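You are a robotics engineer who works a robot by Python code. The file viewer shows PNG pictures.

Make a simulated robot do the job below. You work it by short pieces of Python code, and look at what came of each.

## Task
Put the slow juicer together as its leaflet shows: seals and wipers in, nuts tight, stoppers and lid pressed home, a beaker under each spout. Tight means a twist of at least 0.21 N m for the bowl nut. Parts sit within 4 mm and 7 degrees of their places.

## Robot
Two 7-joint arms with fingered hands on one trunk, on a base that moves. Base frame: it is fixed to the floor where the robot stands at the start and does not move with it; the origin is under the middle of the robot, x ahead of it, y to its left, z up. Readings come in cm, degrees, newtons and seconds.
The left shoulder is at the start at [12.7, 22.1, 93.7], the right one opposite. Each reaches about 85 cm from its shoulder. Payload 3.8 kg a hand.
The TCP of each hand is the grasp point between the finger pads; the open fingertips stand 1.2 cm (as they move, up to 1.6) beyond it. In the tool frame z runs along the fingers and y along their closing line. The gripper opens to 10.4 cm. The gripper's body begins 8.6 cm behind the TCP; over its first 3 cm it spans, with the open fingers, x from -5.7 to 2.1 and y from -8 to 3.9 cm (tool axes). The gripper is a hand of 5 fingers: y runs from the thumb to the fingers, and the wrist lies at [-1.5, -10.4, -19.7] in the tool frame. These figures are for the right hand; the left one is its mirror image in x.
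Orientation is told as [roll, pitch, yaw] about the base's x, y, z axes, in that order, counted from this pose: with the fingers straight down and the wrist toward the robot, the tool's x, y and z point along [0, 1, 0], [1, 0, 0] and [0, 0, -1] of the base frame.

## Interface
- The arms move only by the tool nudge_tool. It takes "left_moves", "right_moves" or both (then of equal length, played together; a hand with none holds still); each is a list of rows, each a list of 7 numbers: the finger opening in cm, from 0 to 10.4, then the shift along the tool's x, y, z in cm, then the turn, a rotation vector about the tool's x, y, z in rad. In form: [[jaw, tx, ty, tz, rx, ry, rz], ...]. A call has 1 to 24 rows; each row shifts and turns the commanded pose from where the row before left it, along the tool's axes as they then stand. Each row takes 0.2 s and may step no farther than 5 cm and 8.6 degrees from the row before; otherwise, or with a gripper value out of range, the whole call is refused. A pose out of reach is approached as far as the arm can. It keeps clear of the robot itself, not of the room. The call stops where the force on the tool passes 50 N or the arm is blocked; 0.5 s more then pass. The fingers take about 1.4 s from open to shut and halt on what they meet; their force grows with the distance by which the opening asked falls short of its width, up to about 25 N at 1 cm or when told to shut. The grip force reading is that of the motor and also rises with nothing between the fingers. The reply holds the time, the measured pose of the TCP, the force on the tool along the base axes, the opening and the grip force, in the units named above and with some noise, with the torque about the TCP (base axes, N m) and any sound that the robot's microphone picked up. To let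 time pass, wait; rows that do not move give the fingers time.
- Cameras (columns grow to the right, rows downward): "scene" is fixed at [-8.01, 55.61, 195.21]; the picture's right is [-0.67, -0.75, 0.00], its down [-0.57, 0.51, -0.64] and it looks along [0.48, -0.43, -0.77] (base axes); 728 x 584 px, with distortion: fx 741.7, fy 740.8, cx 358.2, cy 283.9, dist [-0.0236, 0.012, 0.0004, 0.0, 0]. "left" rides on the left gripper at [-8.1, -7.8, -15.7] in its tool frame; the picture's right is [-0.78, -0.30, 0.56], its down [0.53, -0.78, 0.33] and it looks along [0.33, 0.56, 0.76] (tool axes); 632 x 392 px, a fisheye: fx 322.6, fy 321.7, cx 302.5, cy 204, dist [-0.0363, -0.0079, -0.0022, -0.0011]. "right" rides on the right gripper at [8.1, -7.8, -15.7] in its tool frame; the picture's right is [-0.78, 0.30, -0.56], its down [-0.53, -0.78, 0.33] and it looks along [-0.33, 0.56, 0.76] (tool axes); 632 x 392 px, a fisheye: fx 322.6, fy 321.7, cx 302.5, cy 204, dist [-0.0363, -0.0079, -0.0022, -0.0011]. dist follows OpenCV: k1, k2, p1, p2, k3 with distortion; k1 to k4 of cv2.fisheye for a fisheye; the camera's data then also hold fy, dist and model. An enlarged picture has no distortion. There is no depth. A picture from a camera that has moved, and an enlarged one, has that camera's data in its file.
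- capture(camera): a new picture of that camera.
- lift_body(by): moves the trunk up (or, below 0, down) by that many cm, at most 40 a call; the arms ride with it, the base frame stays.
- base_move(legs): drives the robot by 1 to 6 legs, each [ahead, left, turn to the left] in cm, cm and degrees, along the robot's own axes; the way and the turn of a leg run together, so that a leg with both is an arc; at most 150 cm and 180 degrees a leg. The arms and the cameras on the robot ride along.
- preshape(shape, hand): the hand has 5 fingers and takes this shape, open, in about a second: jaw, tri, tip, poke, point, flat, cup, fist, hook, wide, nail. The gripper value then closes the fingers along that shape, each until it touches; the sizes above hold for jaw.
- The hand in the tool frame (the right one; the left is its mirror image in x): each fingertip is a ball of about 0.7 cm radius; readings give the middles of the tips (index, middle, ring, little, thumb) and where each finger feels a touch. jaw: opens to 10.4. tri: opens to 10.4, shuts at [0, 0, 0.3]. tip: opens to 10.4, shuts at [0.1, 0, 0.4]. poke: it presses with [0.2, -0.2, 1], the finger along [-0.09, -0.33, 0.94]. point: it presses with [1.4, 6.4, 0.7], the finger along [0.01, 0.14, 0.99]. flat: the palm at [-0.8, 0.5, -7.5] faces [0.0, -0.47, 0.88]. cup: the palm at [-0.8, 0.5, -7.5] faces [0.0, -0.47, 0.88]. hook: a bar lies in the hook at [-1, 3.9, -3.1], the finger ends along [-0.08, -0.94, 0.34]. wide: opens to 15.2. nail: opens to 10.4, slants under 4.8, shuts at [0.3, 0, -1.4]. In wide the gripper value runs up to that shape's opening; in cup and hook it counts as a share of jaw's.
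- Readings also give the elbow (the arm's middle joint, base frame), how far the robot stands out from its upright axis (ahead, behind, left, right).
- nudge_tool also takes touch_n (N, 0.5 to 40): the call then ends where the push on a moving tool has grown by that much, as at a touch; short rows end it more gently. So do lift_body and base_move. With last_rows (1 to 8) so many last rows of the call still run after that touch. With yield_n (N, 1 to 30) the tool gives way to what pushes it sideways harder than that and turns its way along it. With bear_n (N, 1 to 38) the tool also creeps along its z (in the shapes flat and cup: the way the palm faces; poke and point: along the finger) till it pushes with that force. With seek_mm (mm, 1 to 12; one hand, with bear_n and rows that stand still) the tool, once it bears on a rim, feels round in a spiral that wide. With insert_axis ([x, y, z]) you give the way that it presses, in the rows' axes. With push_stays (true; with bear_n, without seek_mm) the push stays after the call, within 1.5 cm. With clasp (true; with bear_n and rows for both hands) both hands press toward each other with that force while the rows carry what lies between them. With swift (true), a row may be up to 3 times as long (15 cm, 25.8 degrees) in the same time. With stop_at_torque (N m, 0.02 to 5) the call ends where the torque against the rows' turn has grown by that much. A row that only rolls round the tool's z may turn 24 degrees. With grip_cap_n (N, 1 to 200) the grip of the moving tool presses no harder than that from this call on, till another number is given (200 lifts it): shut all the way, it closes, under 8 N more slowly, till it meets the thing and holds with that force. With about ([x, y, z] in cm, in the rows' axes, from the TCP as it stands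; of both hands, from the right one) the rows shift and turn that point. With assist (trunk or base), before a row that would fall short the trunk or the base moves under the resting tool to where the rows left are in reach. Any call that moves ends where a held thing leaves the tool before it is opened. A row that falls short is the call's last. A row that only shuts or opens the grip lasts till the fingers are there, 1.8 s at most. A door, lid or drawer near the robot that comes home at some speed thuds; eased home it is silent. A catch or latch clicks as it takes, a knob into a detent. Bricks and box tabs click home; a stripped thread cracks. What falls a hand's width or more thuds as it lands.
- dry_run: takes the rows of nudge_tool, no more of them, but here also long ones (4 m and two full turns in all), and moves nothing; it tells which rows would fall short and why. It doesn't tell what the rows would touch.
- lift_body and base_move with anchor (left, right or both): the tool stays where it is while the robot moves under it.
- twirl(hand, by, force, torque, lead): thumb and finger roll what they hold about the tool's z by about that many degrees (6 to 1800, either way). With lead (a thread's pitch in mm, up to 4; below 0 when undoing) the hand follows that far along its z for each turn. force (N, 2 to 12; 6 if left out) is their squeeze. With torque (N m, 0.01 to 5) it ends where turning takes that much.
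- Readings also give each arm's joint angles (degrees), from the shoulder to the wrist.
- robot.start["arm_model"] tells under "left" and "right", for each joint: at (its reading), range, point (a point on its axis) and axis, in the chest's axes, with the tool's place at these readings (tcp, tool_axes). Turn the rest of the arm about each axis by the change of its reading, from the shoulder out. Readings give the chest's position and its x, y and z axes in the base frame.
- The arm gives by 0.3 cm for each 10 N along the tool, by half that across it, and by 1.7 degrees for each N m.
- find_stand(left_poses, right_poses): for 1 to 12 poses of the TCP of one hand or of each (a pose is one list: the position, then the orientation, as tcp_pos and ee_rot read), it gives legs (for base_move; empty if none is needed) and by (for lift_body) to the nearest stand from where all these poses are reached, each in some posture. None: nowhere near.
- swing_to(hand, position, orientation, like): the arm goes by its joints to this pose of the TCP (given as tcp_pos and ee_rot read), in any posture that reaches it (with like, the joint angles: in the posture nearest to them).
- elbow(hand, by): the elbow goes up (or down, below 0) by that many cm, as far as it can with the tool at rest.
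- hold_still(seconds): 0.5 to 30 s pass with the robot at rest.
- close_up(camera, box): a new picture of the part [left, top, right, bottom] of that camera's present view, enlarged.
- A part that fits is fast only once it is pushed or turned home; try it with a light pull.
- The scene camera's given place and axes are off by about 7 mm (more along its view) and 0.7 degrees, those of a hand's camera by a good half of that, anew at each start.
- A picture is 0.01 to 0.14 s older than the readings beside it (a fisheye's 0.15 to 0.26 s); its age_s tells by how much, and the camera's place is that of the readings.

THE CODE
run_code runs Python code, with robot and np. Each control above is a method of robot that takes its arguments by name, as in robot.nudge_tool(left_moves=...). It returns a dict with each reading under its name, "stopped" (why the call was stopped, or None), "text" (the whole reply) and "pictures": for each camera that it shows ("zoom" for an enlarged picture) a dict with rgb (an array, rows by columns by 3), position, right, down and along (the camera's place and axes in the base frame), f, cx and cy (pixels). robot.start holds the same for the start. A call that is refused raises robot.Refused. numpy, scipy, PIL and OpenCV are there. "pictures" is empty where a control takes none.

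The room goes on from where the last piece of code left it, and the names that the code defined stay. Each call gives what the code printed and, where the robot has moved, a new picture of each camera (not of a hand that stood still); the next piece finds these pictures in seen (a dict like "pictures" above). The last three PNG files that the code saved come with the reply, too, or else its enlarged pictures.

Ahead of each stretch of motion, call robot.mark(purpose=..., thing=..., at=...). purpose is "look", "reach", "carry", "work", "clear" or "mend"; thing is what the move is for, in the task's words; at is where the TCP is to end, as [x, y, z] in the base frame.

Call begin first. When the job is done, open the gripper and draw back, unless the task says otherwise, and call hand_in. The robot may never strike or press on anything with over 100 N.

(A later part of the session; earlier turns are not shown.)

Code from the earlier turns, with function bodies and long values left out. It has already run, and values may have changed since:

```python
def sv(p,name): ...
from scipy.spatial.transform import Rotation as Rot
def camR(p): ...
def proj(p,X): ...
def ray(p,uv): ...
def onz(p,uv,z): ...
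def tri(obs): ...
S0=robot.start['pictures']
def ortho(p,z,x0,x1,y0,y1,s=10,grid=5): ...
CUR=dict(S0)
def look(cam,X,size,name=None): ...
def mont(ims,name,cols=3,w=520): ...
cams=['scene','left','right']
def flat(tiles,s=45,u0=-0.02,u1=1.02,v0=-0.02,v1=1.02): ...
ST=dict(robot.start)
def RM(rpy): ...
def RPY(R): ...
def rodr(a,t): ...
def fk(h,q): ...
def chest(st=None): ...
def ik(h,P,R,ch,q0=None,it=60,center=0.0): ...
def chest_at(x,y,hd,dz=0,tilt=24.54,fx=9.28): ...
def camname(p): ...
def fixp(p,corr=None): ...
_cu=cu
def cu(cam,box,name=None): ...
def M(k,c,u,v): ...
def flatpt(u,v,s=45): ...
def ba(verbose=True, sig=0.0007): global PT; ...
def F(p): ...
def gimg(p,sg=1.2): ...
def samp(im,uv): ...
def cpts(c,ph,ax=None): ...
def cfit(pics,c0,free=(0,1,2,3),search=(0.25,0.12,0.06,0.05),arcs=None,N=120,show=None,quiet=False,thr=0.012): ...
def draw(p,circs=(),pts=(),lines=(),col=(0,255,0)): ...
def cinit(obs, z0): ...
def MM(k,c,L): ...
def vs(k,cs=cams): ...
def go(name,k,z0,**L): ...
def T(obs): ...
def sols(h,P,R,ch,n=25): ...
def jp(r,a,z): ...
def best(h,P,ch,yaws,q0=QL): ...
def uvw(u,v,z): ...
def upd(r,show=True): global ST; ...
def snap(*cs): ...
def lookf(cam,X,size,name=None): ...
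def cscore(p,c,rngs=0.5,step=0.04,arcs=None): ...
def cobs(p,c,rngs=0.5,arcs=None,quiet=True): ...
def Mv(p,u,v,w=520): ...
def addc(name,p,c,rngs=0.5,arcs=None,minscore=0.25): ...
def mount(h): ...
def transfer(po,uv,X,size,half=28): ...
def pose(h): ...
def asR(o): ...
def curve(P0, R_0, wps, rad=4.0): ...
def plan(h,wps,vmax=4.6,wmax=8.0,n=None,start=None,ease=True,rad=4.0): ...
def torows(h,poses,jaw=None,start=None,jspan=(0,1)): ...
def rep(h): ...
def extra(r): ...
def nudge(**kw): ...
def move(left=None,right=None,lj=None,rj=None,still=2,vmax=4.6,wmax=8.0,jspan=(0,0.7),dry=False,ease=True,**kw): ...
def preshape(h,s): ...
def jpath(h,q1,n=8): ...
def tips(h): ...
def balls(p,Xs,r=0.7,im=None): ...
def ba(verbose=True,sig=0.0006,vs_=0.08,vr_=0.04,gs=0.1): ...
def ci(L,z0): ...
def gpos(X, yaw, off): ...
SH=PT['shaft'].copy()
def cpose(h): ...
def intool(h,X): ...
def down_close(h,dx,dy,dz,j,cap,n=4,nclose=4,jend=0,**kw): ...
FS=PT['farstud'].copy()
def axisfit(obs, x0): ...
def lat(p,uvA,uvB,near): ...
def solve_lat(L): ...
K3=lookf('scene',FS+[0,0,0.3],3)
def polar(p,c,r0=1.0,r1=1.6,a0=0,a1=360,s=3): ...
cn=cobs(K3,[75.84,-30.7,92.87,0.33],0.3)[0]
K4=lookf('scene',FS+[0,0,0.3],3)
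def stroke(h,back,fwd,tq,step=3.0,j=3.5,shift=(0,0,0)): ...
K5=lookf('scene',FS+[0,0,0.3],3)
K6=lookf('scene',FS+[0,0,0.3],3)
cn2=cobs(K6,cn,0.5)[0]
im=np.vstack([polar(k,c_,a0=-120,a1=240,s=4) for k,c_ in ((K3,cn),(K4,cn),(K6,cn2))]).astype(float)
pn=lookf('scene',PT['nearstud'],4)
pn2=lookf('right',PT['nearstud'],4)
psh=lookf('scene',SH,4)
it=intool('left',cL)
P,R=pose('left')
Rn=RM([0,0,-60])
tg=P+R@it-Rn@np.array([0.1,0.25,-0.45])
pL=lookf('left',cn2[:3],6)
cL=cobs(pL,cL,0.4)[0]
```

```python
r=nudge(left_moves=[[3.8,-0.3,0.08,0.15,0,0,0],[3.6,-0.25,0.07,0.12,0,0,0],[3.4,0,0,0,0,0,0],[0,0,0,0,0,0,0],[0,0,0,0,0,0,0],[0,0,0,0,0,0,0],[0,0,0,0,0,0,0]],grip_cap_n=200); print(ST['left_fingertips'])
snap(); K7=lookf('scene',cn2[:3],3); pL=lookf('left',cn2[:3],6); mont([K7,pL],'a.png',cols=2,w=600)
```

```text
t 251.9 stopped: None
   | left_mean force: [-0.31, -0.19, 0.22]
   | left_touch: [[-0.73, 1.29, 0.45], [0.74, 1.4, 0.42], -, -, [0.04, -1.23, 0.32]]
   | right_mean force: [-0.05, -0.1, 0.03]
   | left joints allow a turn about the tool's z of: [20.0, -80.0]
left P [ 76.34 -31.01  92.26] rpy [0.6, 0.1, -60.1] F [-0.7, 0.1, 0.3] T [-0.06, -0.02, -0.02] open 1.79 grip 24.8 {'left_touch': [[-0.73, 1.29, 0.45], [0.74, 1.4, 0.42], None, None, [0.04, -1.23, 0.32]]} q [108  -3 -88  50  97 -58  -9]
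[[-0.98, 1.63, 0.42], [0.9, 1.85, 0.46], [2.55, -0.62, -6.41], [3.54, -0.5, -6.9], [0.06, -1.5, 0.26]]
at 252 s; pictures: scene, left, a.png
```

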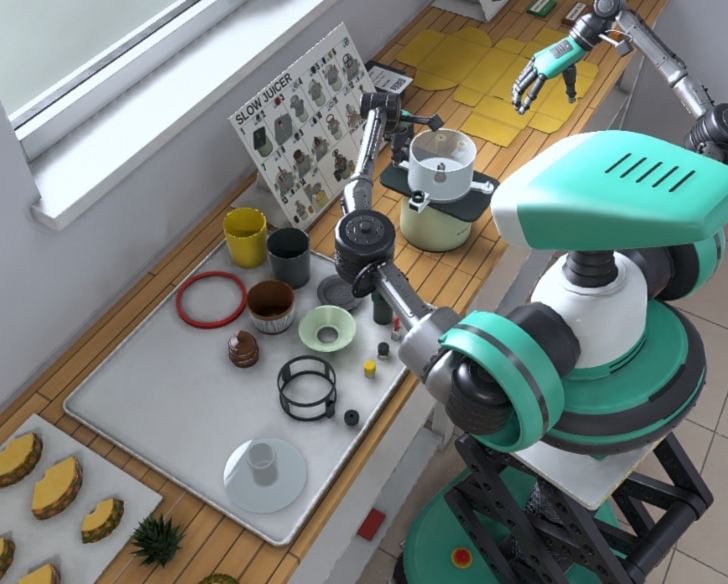

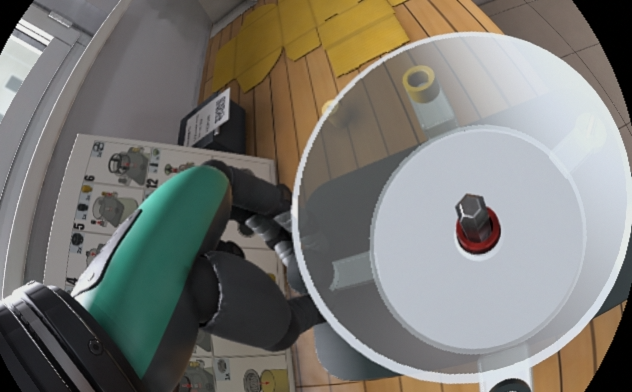

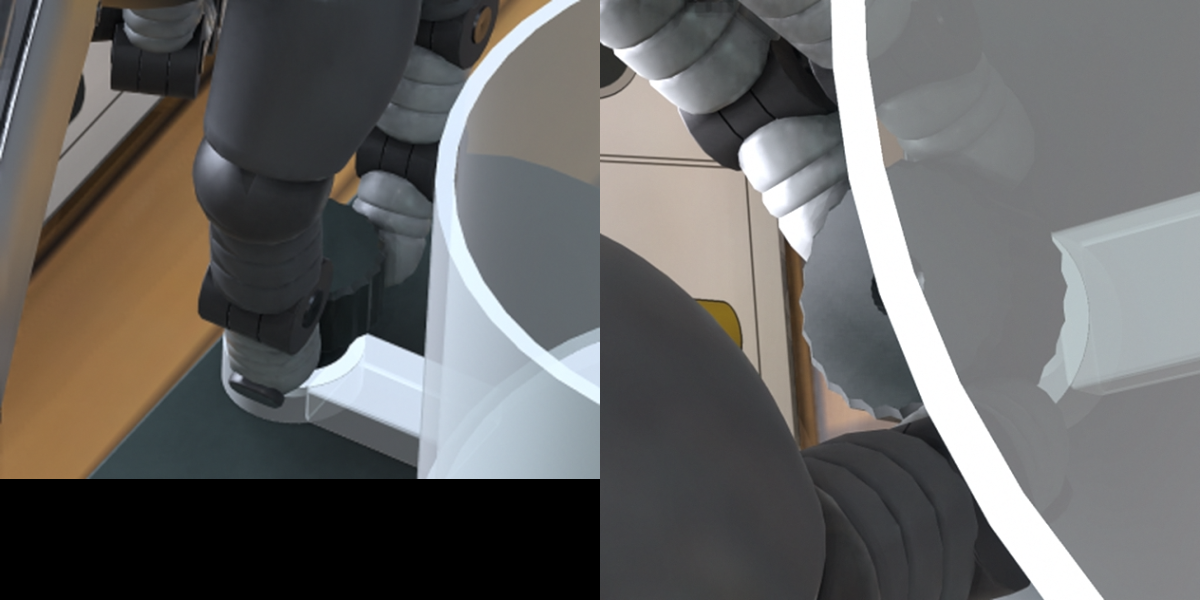

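```python
r=nudge(left_moves=[[0,0,0,0,0,0,np.radians(2)]]*8,stop_at_torque=0.32,about=[0,0.15,0]); print(ST['left_fingertips'])
snap('scene'); K8=lookf('scene',cn2[:3],3)
im=np.vstack([polar(k,cn2,a0=-120,a1=240,s=4) for k in (K6,K7,K8)]).astype(float); sv(np.clip((im/255)**0.5*330,0,255).astype(np.uint8).repeat(2,0),'a.png')
```

```text
t 253.9 stopped: None
   | left_touch: [[-0.67, 1.41, 0.4], [0.69, 1.33, 0.27], -, -, [-0.3, -1.22, 0.29]]
   | left joints allow a turn about the tool's z of: [0.0, -90.0]
left P [ 76.37 -31.11  92.3 ] rpy [0.4, -0.1, -75.6] F [2.4, -0.1, 0.6] T [-0.01, 0.01, 0.18] open 1.8 grip 24.6 {'left_touch': [[-0.67, 1.41, 0.4], [0.69, 1.33, 0.27], None, None, [-0.3, -1.22, 0.29]]} q [105  -8 -81  35 104 -65 -36]
[[-0.68, 1.81, 0.33], [1.03, 1.66, 0.26], [2.48, -0.4, -6.59], [3.78, -0.5, -7.01], [-0.5, -1.58, 0.39]]
at 254 s; pictures: scene, left, a.png
```

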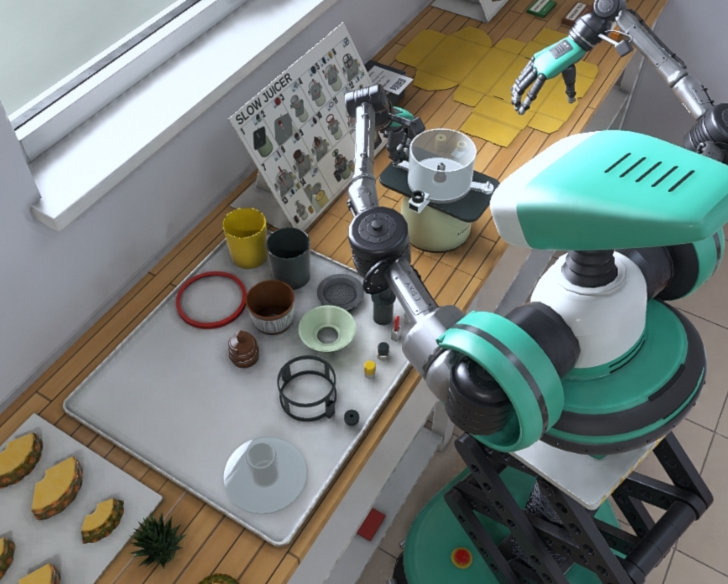

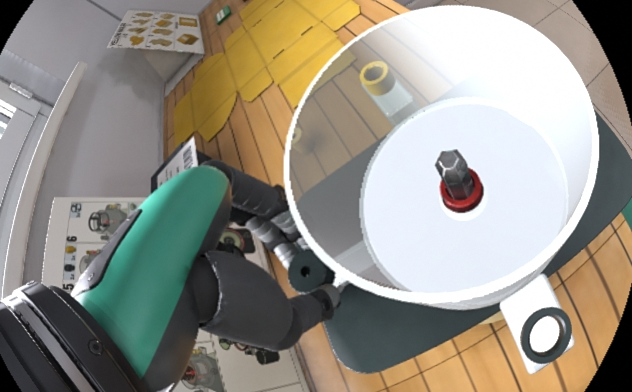

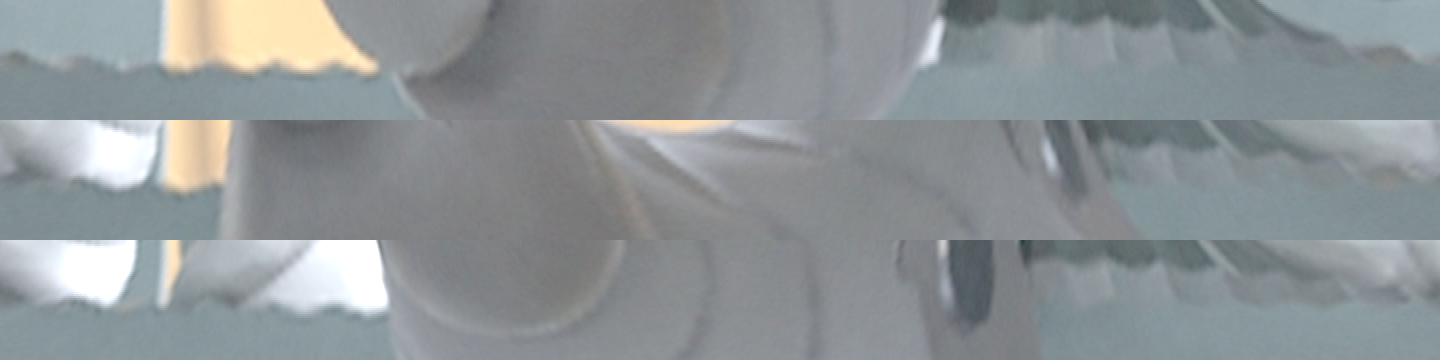

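```python
r=nudge(left_moves=[[0,0,0,0,0,0,np.radians(2.5)]]*4,stop_at_torque=0.16,about=[0,0.15,0]); print(ST['left_fingertips'])
snap('scene'); K9=lookf('scene',cn2[:3],3)
im=np.vstack([polar(k,cn2,a0=-120,a1=240,s=4) for k in (K6,K8,K9)]).astype(float); sv(np.clip((im/255)**0.5*330,0,255).astype(np.uint8).repeat(2,0),'a.png')
```

```text
t 255.4 stopped: stopped in row 4 (left hand): the torque grew by the amount asked; the commanded pose is now the measured one
   | left_touch: [[-0.74, 1.29, 0.39], [0.72, 1.25, 0.3], -, -, [-0.32, -1.18, 0.31]]
   | left joints allow a turn about the tool's z of: [0.0, 0.0]
   | stopped in row 4 (left hand): the torque grew by the amount asked; the commanded pose is now the measured one
left P [ 76.4  -31.12  92.29] rpy [0.4, -0.2, -82.5] F [0.1, 0.9, 0.1] T [-0.02, -0.02, 0.31] open 1.74 grip 24.8 {'left_touch': [[-0.74, 1.29, 0.39], [0.72, 1.25, 0.3], None, None, [-0.32, -1.18, 0.31]]} q [105 -18 -73  15 104 -72 -53]
[[-1.01, 1.69, 0.39], [0.88, 1.53, 0.3], [2.48, -0.4, -6.59], [3.78, -0.5, -7.01], [-0.37, -1.65, 0.2]]
at 255 s; pictures: scene, left, a.png
```

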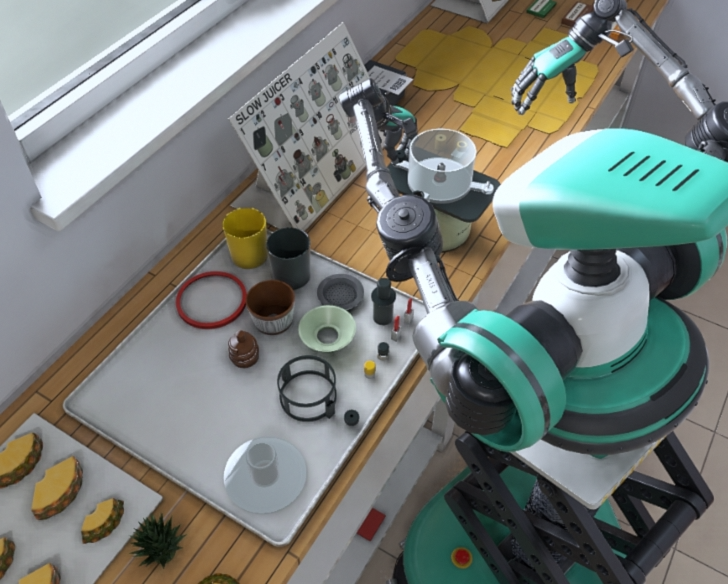

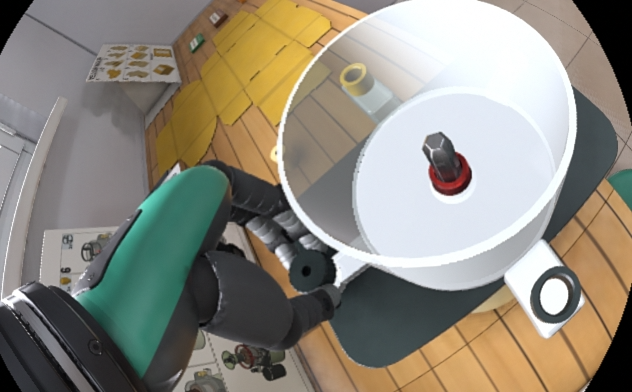

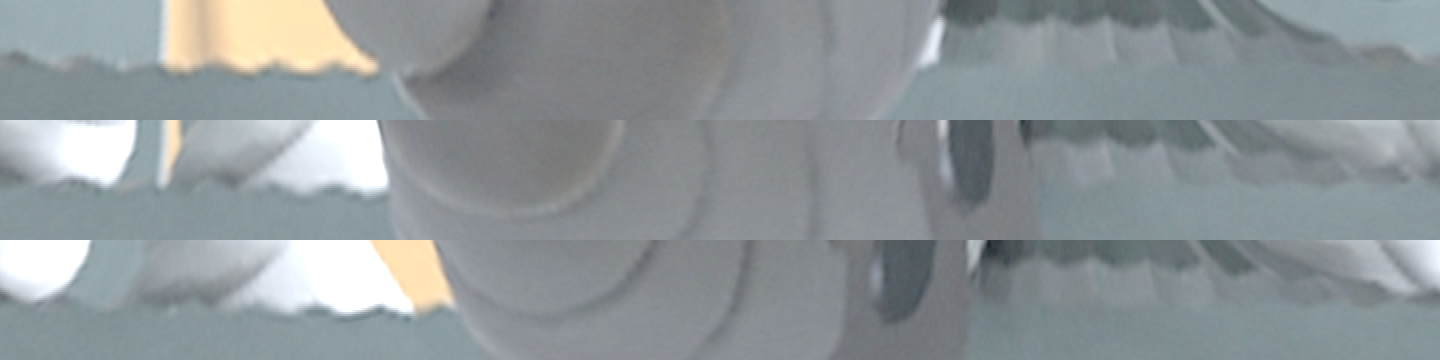

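```python
snap(); P,R=cpose('left'); Xc=P+R@[2.5,1,-5]
G_=[lookf('right',Xc,10),lookf('scene',Xc,12),lookf('left',Xc,8)]
lines=[[P+R@[x,-1,z],P+R@[x,5,z]] for x in (2.5,3.7) for z in (-4,-5)]
mont([balls(p,tips('left'),0.65) for p in G_],'a.png',w=600)
robot.mark(purpose='clear',thing='bowl nut',at=[76,-28,104])
```

```text
at 255 s; pictures: a.png
```

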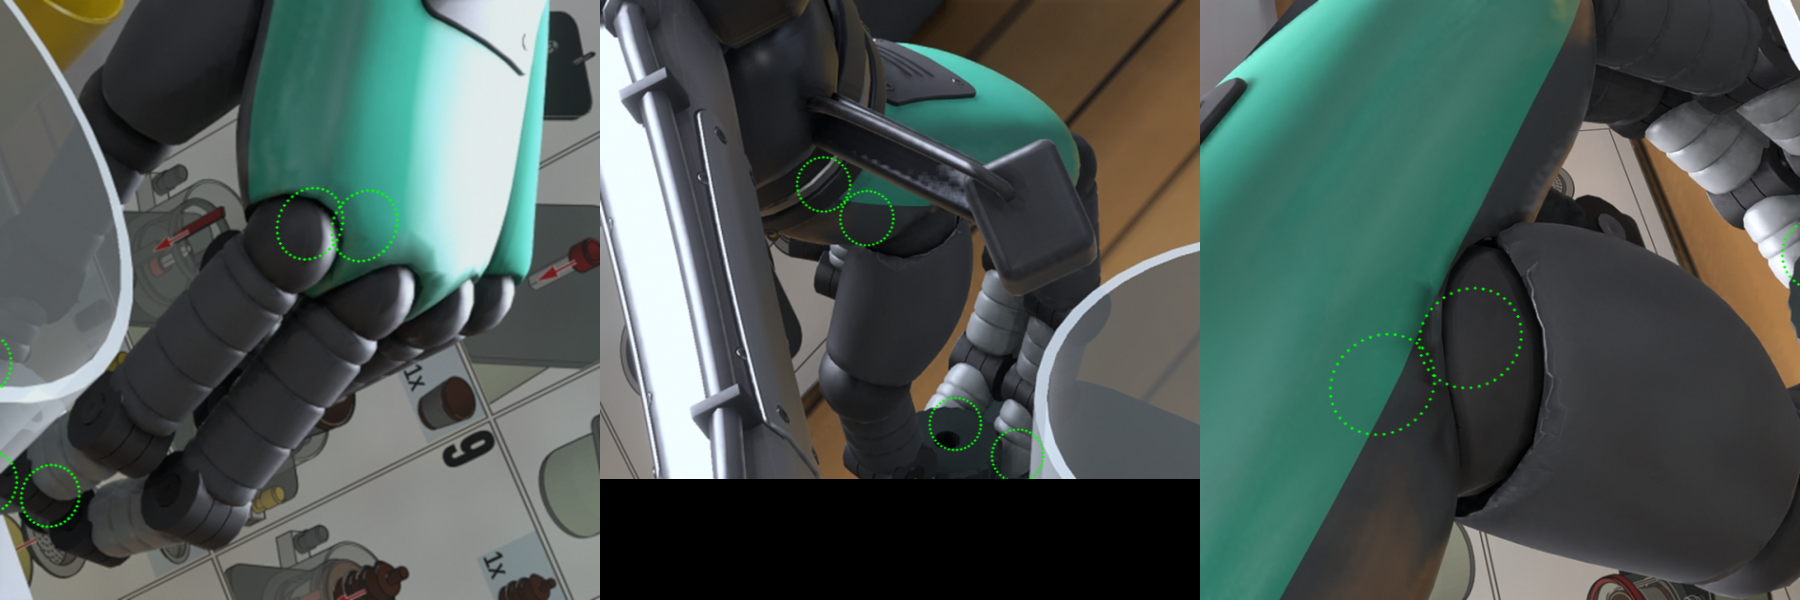

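```python
r=nudge(left_moves=[[4.2,0,0,0,0,0,0],[4.4,0,0,-0.6,0,0,-0.05],[4.4,0,0,-2.2,0,0,-0.1],[4.4,0,0,-3,0,0,-0.12]])
preshape('right','tip')
snap('scene'); pn1=lookf('scene',PT['nut1'],5); c,s=cobs(pn1,np.r_[PT['nut1'][:2],78.4,0.32],0.6); print(c,s); N1=c[:3].copy(); sv(draw(pn1,[c]),'a.png')
P,R=pose('left')
wl=[(P+[0,0,6],-62,3),([66,22,103],-45)]
wr=[([52,-48,104],70,8),([44,-5,99],85,10),(np.r_[N1[:2],88],90,4),(np.r_[N1[:2],81.5],90)]
move(left=wl,right=wr,dry=True)
```

```text
t 257.8 stopped: None
   | left joints allow a turn about the tool's z of: [10.0, -80.0]
left P [ 76.43 -30.88  98.12] rpy [0.3, -0.3, -67.4] F [0.2, -0.8, -0.6] T [-0.02, -0.02, 0.02] open 4.37 grip 0.0 {} q [110  -7 -80  38 101 -66 -23]
t 258.7 stopped: None
9.75 [[0.01, 5.76, 0.16], [-0.92, -0.25, -4.27], [-2.56, -0.64, -4.95], [-3.76, -0.94, -5.54], [0.04, -5.94, 0.2]]
[42.65 12.35 78.4   0.32] 0.68897384
23 rows; every row is in reach
left fingertips at the last pose, as now bent (base frame): [[67.7, 19.2, 102.5], [68.9, 20.4, 102.5], [67.5, 24.1, 108.5], [68.2, 25.0, 109.1], [64.1, 24.0, 102.6]]
right fingertips at the last pose, as now bent (base frame): [[42.4, 18.1, 81.3], [43.3, 11.9, 86.2], [44.9, 11.6, 87.0], [46.1, 11.5, 87.6], [42.5, 6.3, 81.3]]
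at 260 s; pictures: scene, right, left, a.png
```

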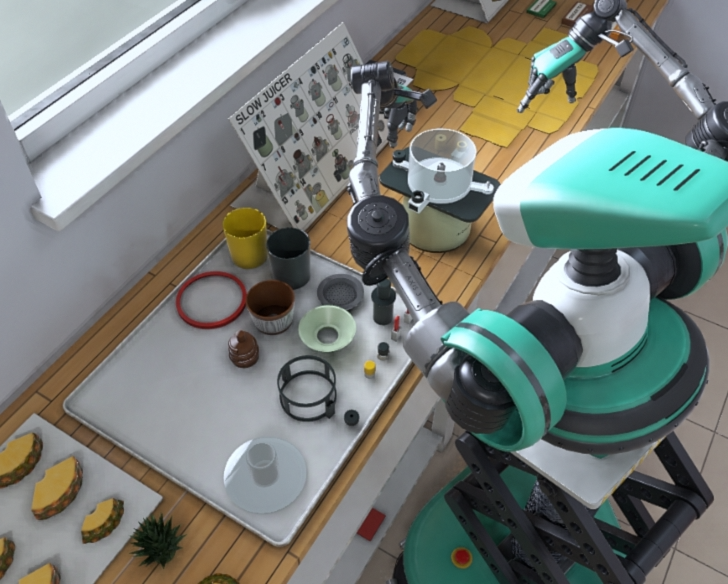

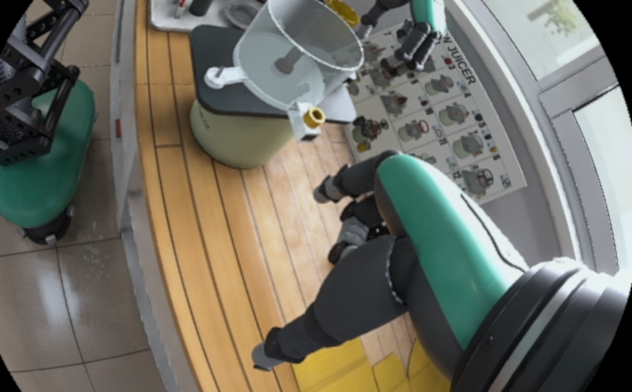

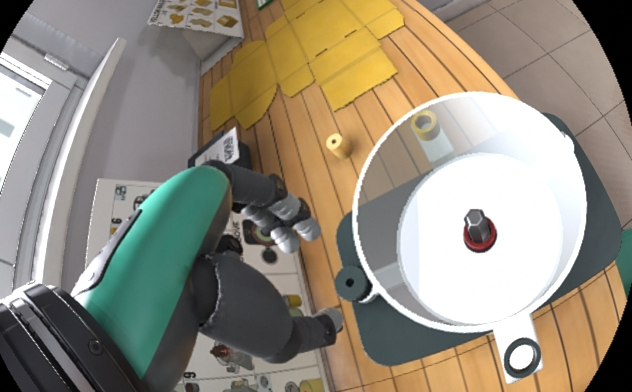

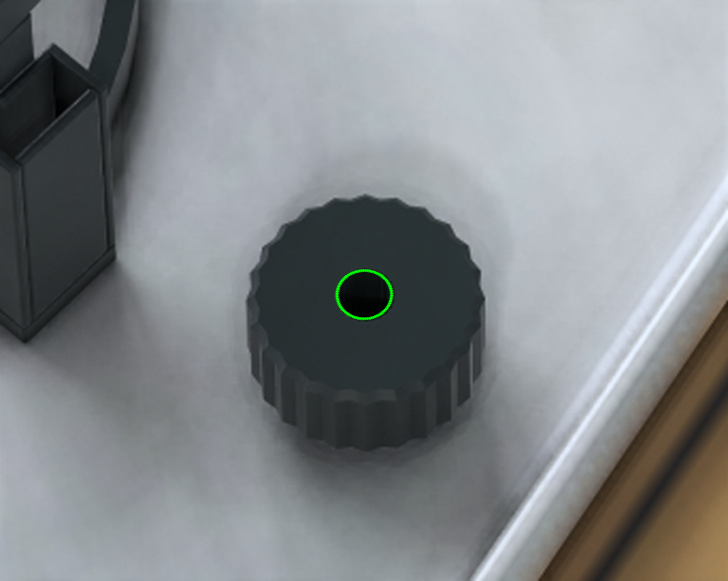

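```python
snap(); Jc=np.array([66.66,-33.8])
A_=[lookf(c_,np.r_[Jc,96],18) for c_ in ('left','right','scene')]
rim=cfit(A_,np.r_[Jc,98.5,6.6],search=(0.3,0.15,0.06,0.04))
ys0=np.r_[Jc+9.25*np.array([np.cos(np.radians(-75)),np.sin(np.radians(-75))]),93.6]; ds0=np.r_[2*Jc-ys0[:2],93.6]
Y_=[lookf(c_,ys0,5) for c_ in ('left','right')]; D_=[lookf(c_,ds0,5) for c_ in ('left','scene')]; S_=[lookf(c_,np.r_[Jc,94.67],4) for c_ in ('left','scene')]
mont(Y_+D_+S_,'a.png')
robot.mark(purpose='reach',thing='second bowl nut',at=[N1[0],N1[1],78.2])
r=move(left=wl,right=wr,rj=4.0,still=4,vmax=4.6); print(ST['right_fingertips'])
snap('right'); p=lookf('right',N1,5); c,s=cobs(p,np.r_[N1,0.32],0.6); P,R=pose('right'); print(c,s,'tool',R.T@(c[:3]-P),intool('right',c),mount('right')[0]); sv(draw(p,[c,np.r_[c[:3],1.3]]),'b.png')
```

```text
circle [ 66.72 -33.69  98.54   6.61] inl 0.52 356
t 268.8 stopped: None
   | left_mean force: [-0.02, 0.08, 0.23]
   | right_mean force: [-0.28, 0.19, -0.23]
   | left joints allow a turn about the tool's z of: [60.0, -180.0]
   | right joints allow a turn about the tool's z of: [60.0, -60.0]
left P [ 66.17  21.79 102.83] rpy [-0.1, -0.4, -45.2] F [0.3, 0.2, -0.8] T [0.01, 0.01, -0.02] open 4.37 grip 0.0 {} q [116  77 -78  90 112 -81 -29]
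right P [42.59 12.29 81.44] rpy [-0.1, 0.0, 90.1] F [0.0, 0.3, -0.6] T [0.0, -0.02, -0.02] open 3.96 grip 0.1 {} q [ 94  -7 -92  97  69 -54  18]
[[0.02, 2.74, 0.39], [-0.88, -0.45, -4.65], [-2.43, -0.73, -5.45], [-3.62, -0.82, -6.24], [0.07, -2.78, 0.22]]
[42.8  12.56 78.4   0.32] 0.6058039 tool [-0.2   0.27  3.04] [-0.32  0.09  3.15] [  8.3   -7.6  -15.71]
at 269 s; pictures: scene, right, left, a.png, b.png
```

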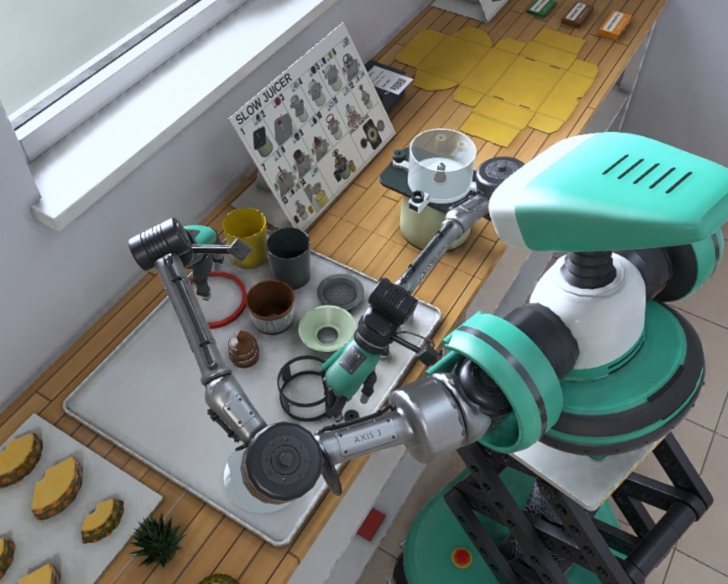

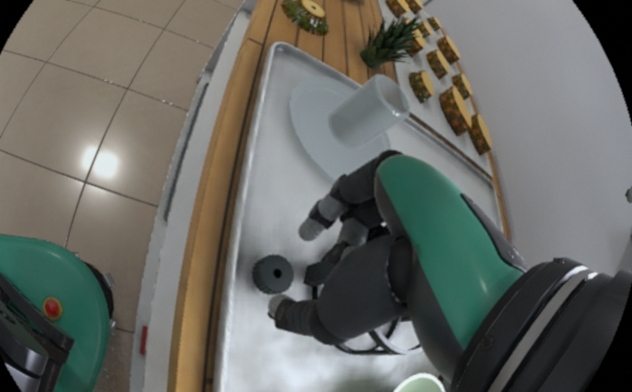

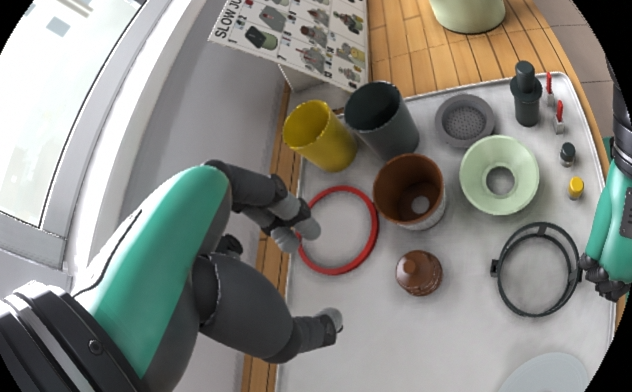

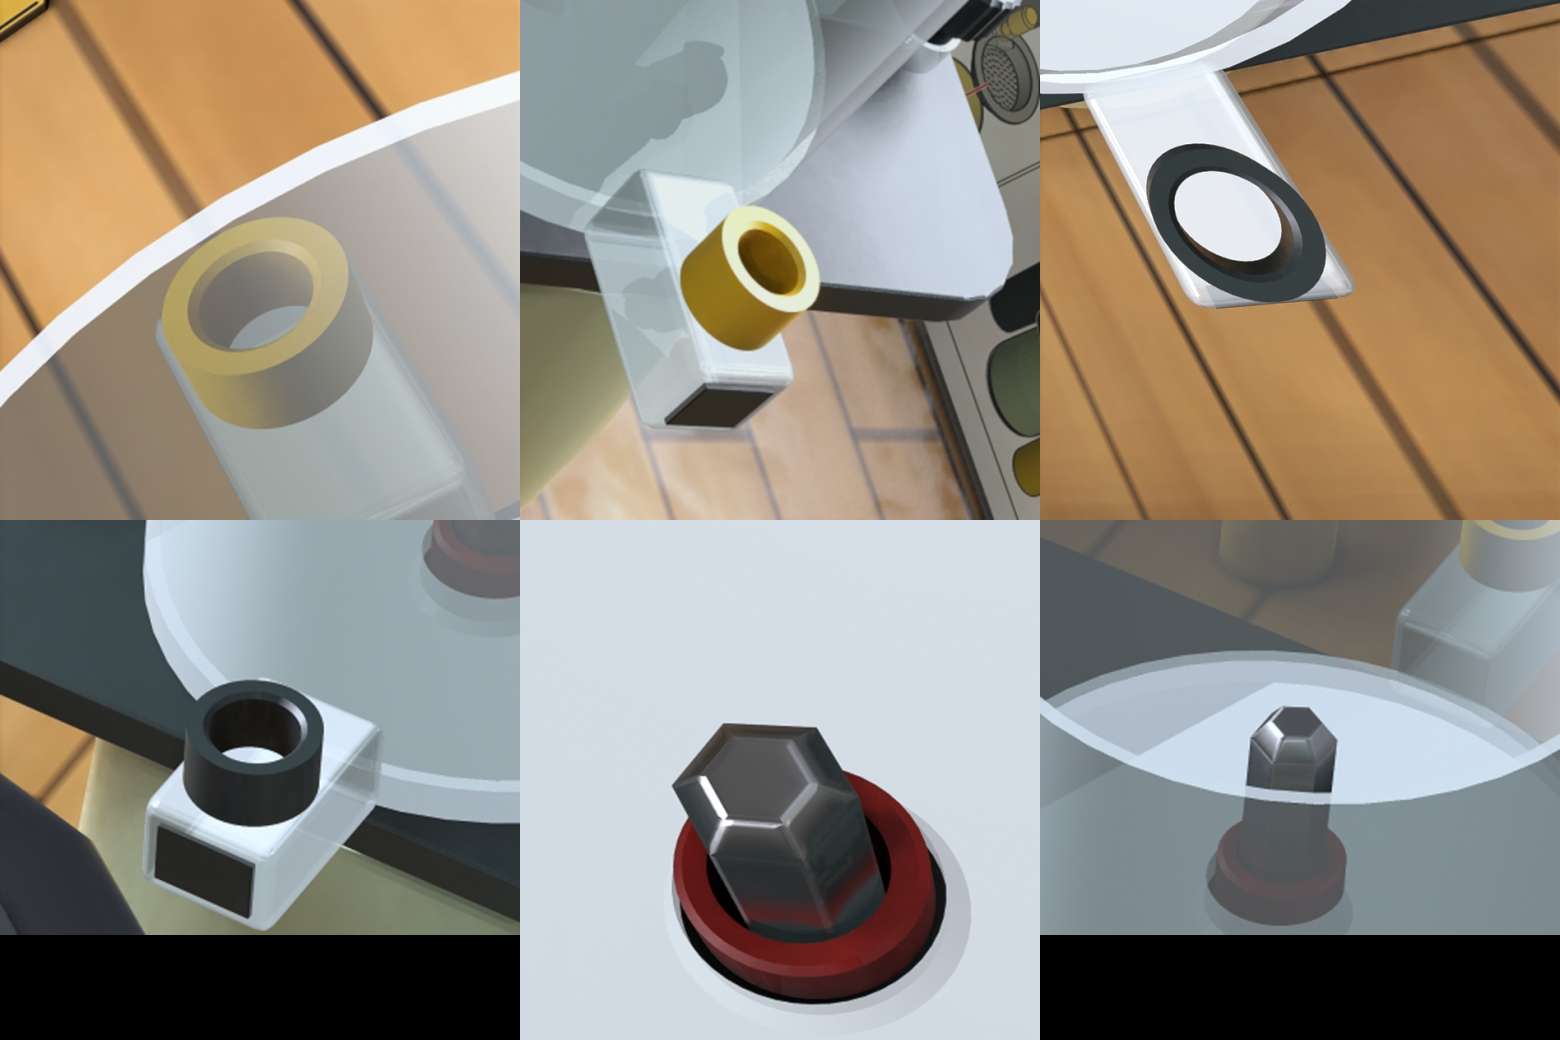

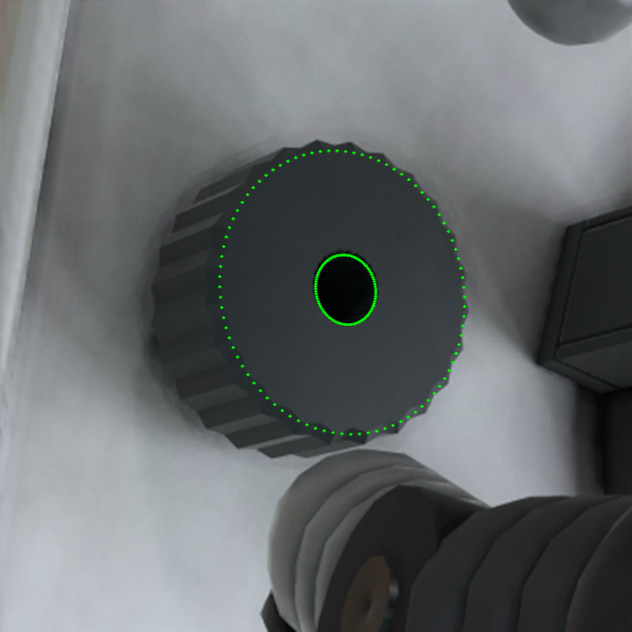

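```python
print(ST['right_elbow'])
JP={}
JP['shaft']=T([Mv(S_[0],762,778),Mv(S_[1],1297,721)]); JP['ys']=T([Mv(Y_[0],256,296),Mv(Y_[1],771,259)]); JP['ds']=T([Mv(D_[0],1237,222),Mv(D_[1],255,727)]); print(JP)
snap(); Xc=np.array([46,13.5,84])
G_=[lookf('left',Xc,10),lookf('scene',Xc,10),lookf('scene',ST['right_elbow'],25)]
mont([draw(p,[[51.9,14.9,82.35,5.22]]) for p in G_],'a.png',w=560)
```

```text
[49.34, -30.5, 101.49]
{'shaft': (array([ 66.62, -33.65,  94.89]), array([0.01, 0.01])), 'ys': (array([ 69.  , -42.54,  93.48]), array([0.06, 0.06])), 'ds': (array([ 64.29, -24.72,  93.67]), array([0.06, 0.06]))}
at 269 s; pictures: a.png
```

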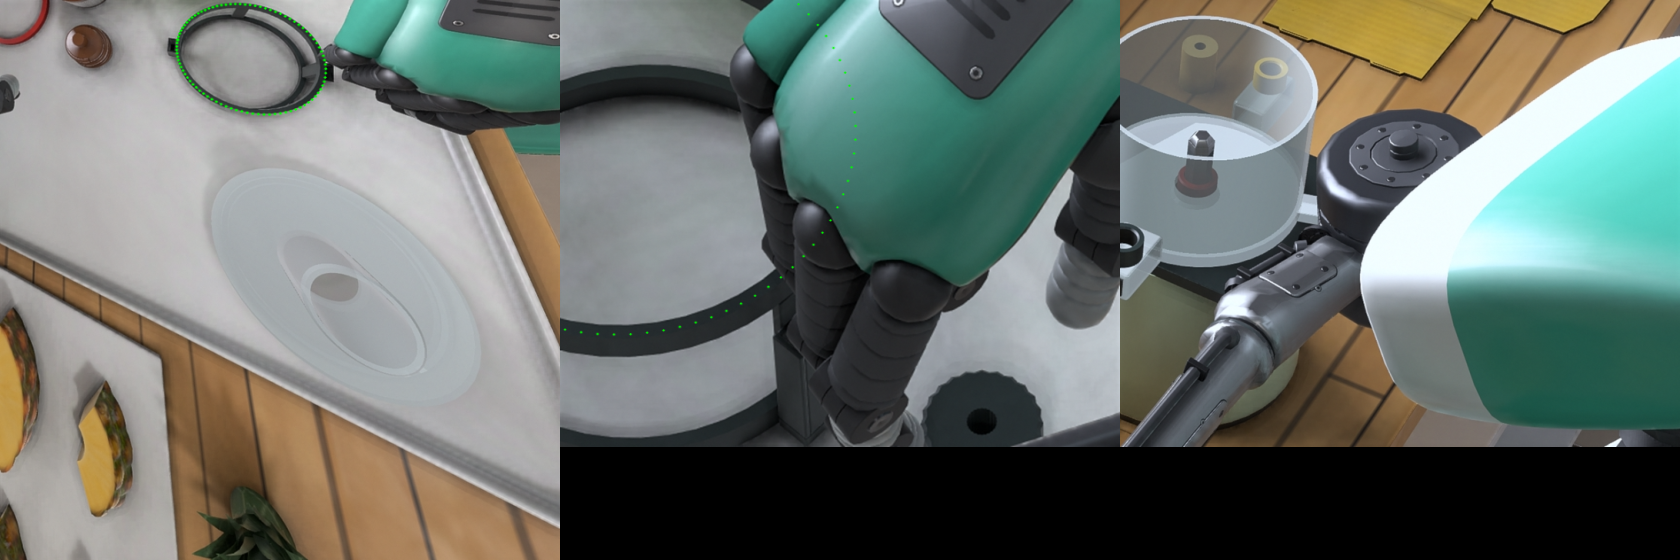

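```python
r=nudge(right_moves=[[4.0,-0.08,0.03,0.8,0,0,0],[4.0,-0.07,0.02,1.1,0,0,0],[4.0,0,0,0.9,0,0,0],[4.0,0,0,0.42,0,0,0],[4.0,0,0,0,0,0,0],[4.0,0,0,0,0,0,0]],touch_n=3)
snap('right'); p=lookf('right',N1,5); c,s=cobs(p,np.r_[N1,0.32],0.6); P,R=pose('right'); print(c,s,'tool',R.T@(c[:3]-P),intool('right',c))
if not r['stopped']:
    r=nudge(right_moves=[[0,0,0,0,0,0,0]]*4,grip_cap_n=14); print(ST['right_fingertips'])
    snap('right'); p=lookf('right',N1,5); c,s=cobs(p,np.r_[N1,0.32],0.6); P,R=pose('right'); print(c,s,'tool',R.T@(c[:3]-P),intool('right',c))
sv(draw(p,[c,np.r_[c[:3],1.3]]),'b.png')
```

```text
t 270.9 stopped: stopped in row 5 (right hand): the force on the tool changed by as much as was asked; the commanded pose now lies on the row's line, as far along as the tool got
   | right_touch: [-, -, -, [-4.16, 0.95, -3.95], -]
   | right joints allow a turn about the tool's z of: [70.0, -60.0]
   | stopped in row 5 (right hand): the force on the tool changed by as much as was asked; the commanded pose now lies on the row's line, as far along as the tool got
right P [42.71 12.42 78.43] rpy [-0.4, -0.1, 90.1] F [0.6, -0.1, 0.7] T [-0.01, -0.09, -0.02] open 3.96 grip 0.1 {'right_touch': [None, None, None, [-4.16, 0.95, -3.95], None]} q [ 87  -7 -93  95  64 -54  15]
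[42.71 12.35 78.4   0.32] 0.5935916 tool [ 0.   -0.07  0.03] [ 0.02 -0.08  0.07]
at 271 s; pictures: scene, right, b.png
```

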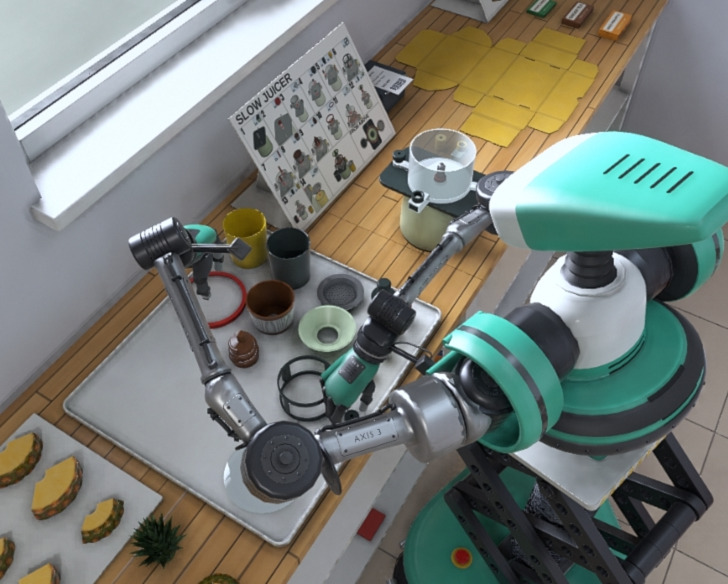

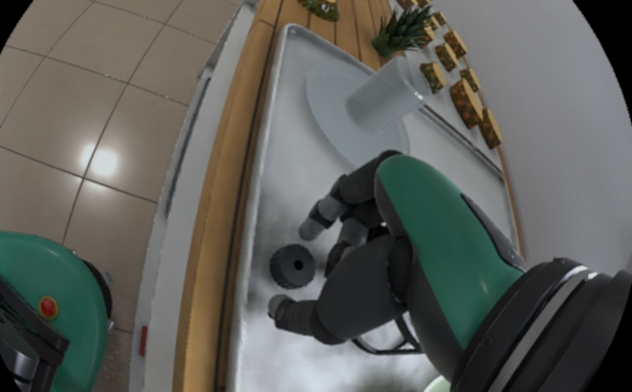

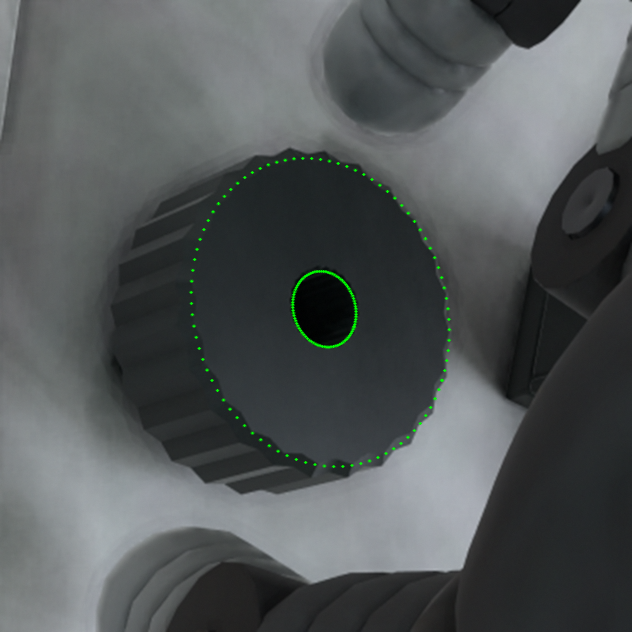

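```python
r=nudge(right_moves=[[0,0,0,0,0,0,0]]*4,grip_cap_n=14); print(ST['right_fingertips'])
snap('right'); p=lookf('right',N1,5); c,s=cobs(p,np.r_[N1,0.32],0.6); P,R=pose('right'); print(c,s,'tool',R.T@(c[:3]-P),intool('right',c)); NIN=intool('right',c)
sv(draw(p,[c,np.r_[c[:3],1.3]]),'b.png')
NS=np.array([58.37,-39.14,92.41])
tg=gpos([NS[0],NS[1],95.5],-35,[0,0,0])
w=[(P+[0,0,17],88,7),([52,-20,104],40,10),(tg+[0,0,8.5],-30,4),(tg,-35)]
move(right=w,dry=True)
for y in (-25,-35,-45,-55,-65,-75): print(y,*ik('right',[58.4,-39.15,92.6],RM([0,0,y]),chest(),[118,60,-80,130,70,-90,60],center=1)[:4])
```

```text
t 273.1 stopped: None
   | left_mean force: [0.03, -0.05, -0.01]
   | right_mean force: [-0.06, 0.17, 0.86]
   | right_touch: [[0.05, 1.41, 0.45], -, -, -, [0.14, -1.35, 0.31]]
   | right joints allow a turn about the tool's z of: [70.0, -60.0]
right P [42.7  12.43 78.39] rpy [-0.1, 0.0, 90.1] F [-0.1, 0.3, 0.1] T [0.0, -0.01, 0.02] open 2.25 grip 6.6 {'right_touch': [[0.05, 1.41, 0.45], None, None, None, [0.14, -1.35, 0.31]]} q [ 87  -7 -93  95  65 -54  15]
[[0.01, 1.94, 0.38], [-0.8, -0.3, -5.82], [-2.53, -0.59, -6.4], [-3.74, -0.51, -7.0], [0.02, -1.87, 0.36]]
[42.44 12.45 78.4   0.32] 0.5871562 tool [ 0.26  0.02 -0.01] [0.07 0.11 0.03]
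24 rows; every row is in reach
right fingertips at the last pose, as now bent (base frame): [[59.8, -40.3, 95.2], [57.5, -39.7, 101.4], [56.3, -40.9, 102.1], [55.6, -41.9, 102.6], [56.7, -38.1, 95.3]]
-25 [113.87  73.39 -88.81 138.11  63.15 -94.2   86.99] 0.003994972594531519 5.891148693598012 [ 31.95 -64.46 108.84]
-35 [119.75  68.9  -95.16 136.46  64.68 -99.6   98.41] 0.004018539803840092 7.541771103094078 [ 33.77 -63.51 110.18]
-45 [ 125.85   64.16 -101.84  134.06   68.19 -103.49  109.73] 0.0039818325063008045 9.938949767956586 [ 35.4  -62.36 111.94]
-55 [ 131.37   59.26 -108.05  131.04   73.28 -105.92  120.63] 0.003950459209457046 9.081574780947307 [ 36.77 -61.02 113.89]
-65 [ 142.96   52.21 -120.89  127.54   82.24 -102.91  131.49] 0.0036320591506963074 12.089132353989825 [ 37.35 -58.93 118.03]
-75 [ 146.88   46.62 -126.08  123.69   89.56 -102.24  140.2 ] 0.0018093292594501178 12.760930550337974 [ 38.04 -56.96 120.38]
at 273 s; pictures: scene, right, b.png
```

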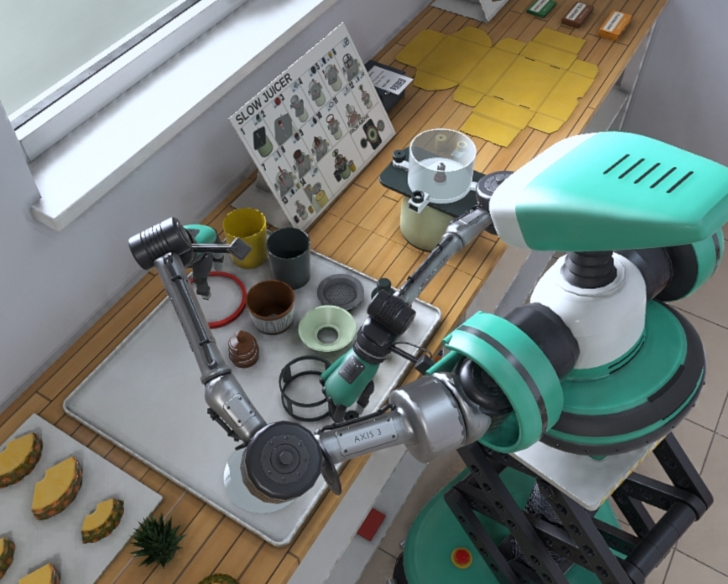

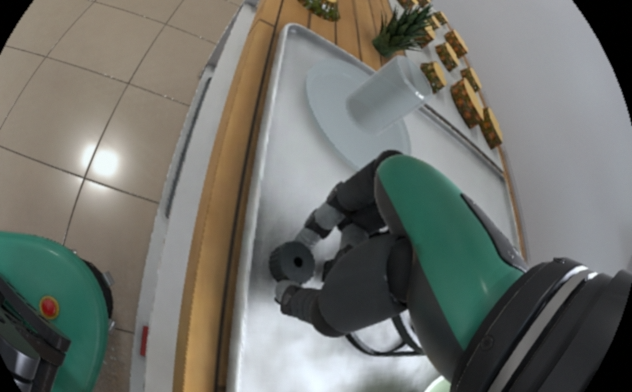

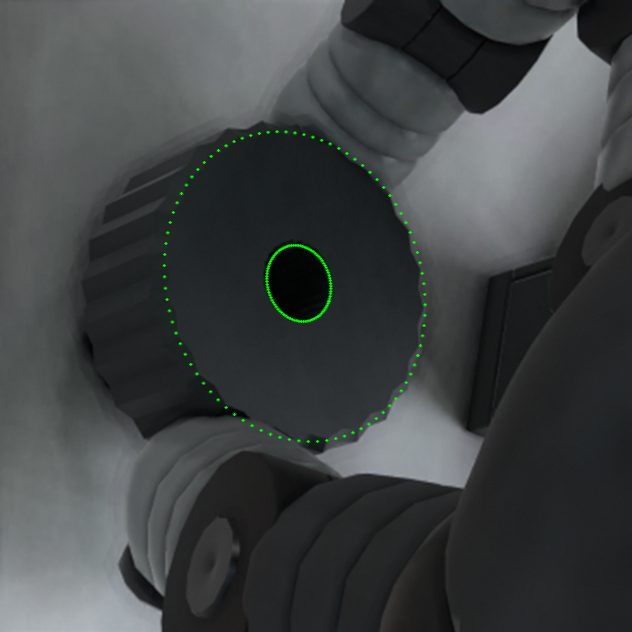

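```python
MOUNT={'left':np.array([-8.11,-7.73,-15.61]),'right':np.array([8.24,-7.76,-15.64])}
RMNT={h:Rot.from_matrix(RM(robot.start[h+'_ee_rot']).T@camR(S0[h]).T).as_matrix() for h in MOUNT}
def dev(h):
    R=RM(ST[h+'_ee_rot']); return np.degrees(Rot.from_matrix(RMNT[h].T@R.T@camR(CUR[h]).T).as_rotvec())
snap(); print(dev('left'),dev('right'))
def retag(p):
    h=p['cam']
    if h!='scene':
        P,R=pose(h); p['given']=np.array(p['position']); p['position']=P+R@MOUNT[h]
    return p
def cu(cam,box,name=None):
    p=_cu(cam,box,name); p['cam']=cam; return retag(p)
def snap(*cs):
    for c in cs or cams:
        p=robot.capture(camera=c)['pictures'][c]; p['cam']=c; CUR[c]=retag(p)
    return [CUR[c] for c in (cs or cams)]
cpose=pose
robot.mark(purpose='carry',thing='second bowl nut',at=list(tg))
r=move(right=w,vmax=4.4,still=4); print(ST['right_fingertips'],ST['right_elbow'])
snap(); print(dev('left'),dev('right')); P,R=pose('right'); A_=[lookf(c_,P+[0,0,-1.7],7) for c_ in ('right','scene','left')]
mont([draw(p,[np.r_[P+R@[0.07,0.11,0.03],0.32]],[NS]) if p else None for p in A_],'a.png')
```

```text
[-0.12  0.03  0.3 ] [-0.04  0.01 -0.09]
t 278.2 stopped: None
   | right_touch: [[0.11, 1.37, 0.32], -, -, -, [0.1, -1.3, 0.36]]
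   | right joints allow a turn about the tool's z of: [90.0, -250.0]
right P [ 58.28 -39.22  95.53] rpy [0.0, -0.1, -34.7] F [-0.2, 0.0, 0.9] T [0.01, -0.02, -0.04] open 2.12 grip 6.1 {'right_touch': [[0.11, 1.37, 0.32], None, None, None, [0.1, -1.3, 0.36]]} q [ 127   69  -96  135   70 -101   96]
[[-0.02, 1.79, 0.45], [-0.78, -0.32, -5.91], [-2.42, -0.38, -6.6], [-3.7, -0.47, -7.07], [0.02, -1.87, 0.36]] [33.38, -63.39, 111.9]
[-0.13  0.04  0.3 ] [-0.11 -0.04  0.04]
at 278 s; pictures: scene, right, a.png
```

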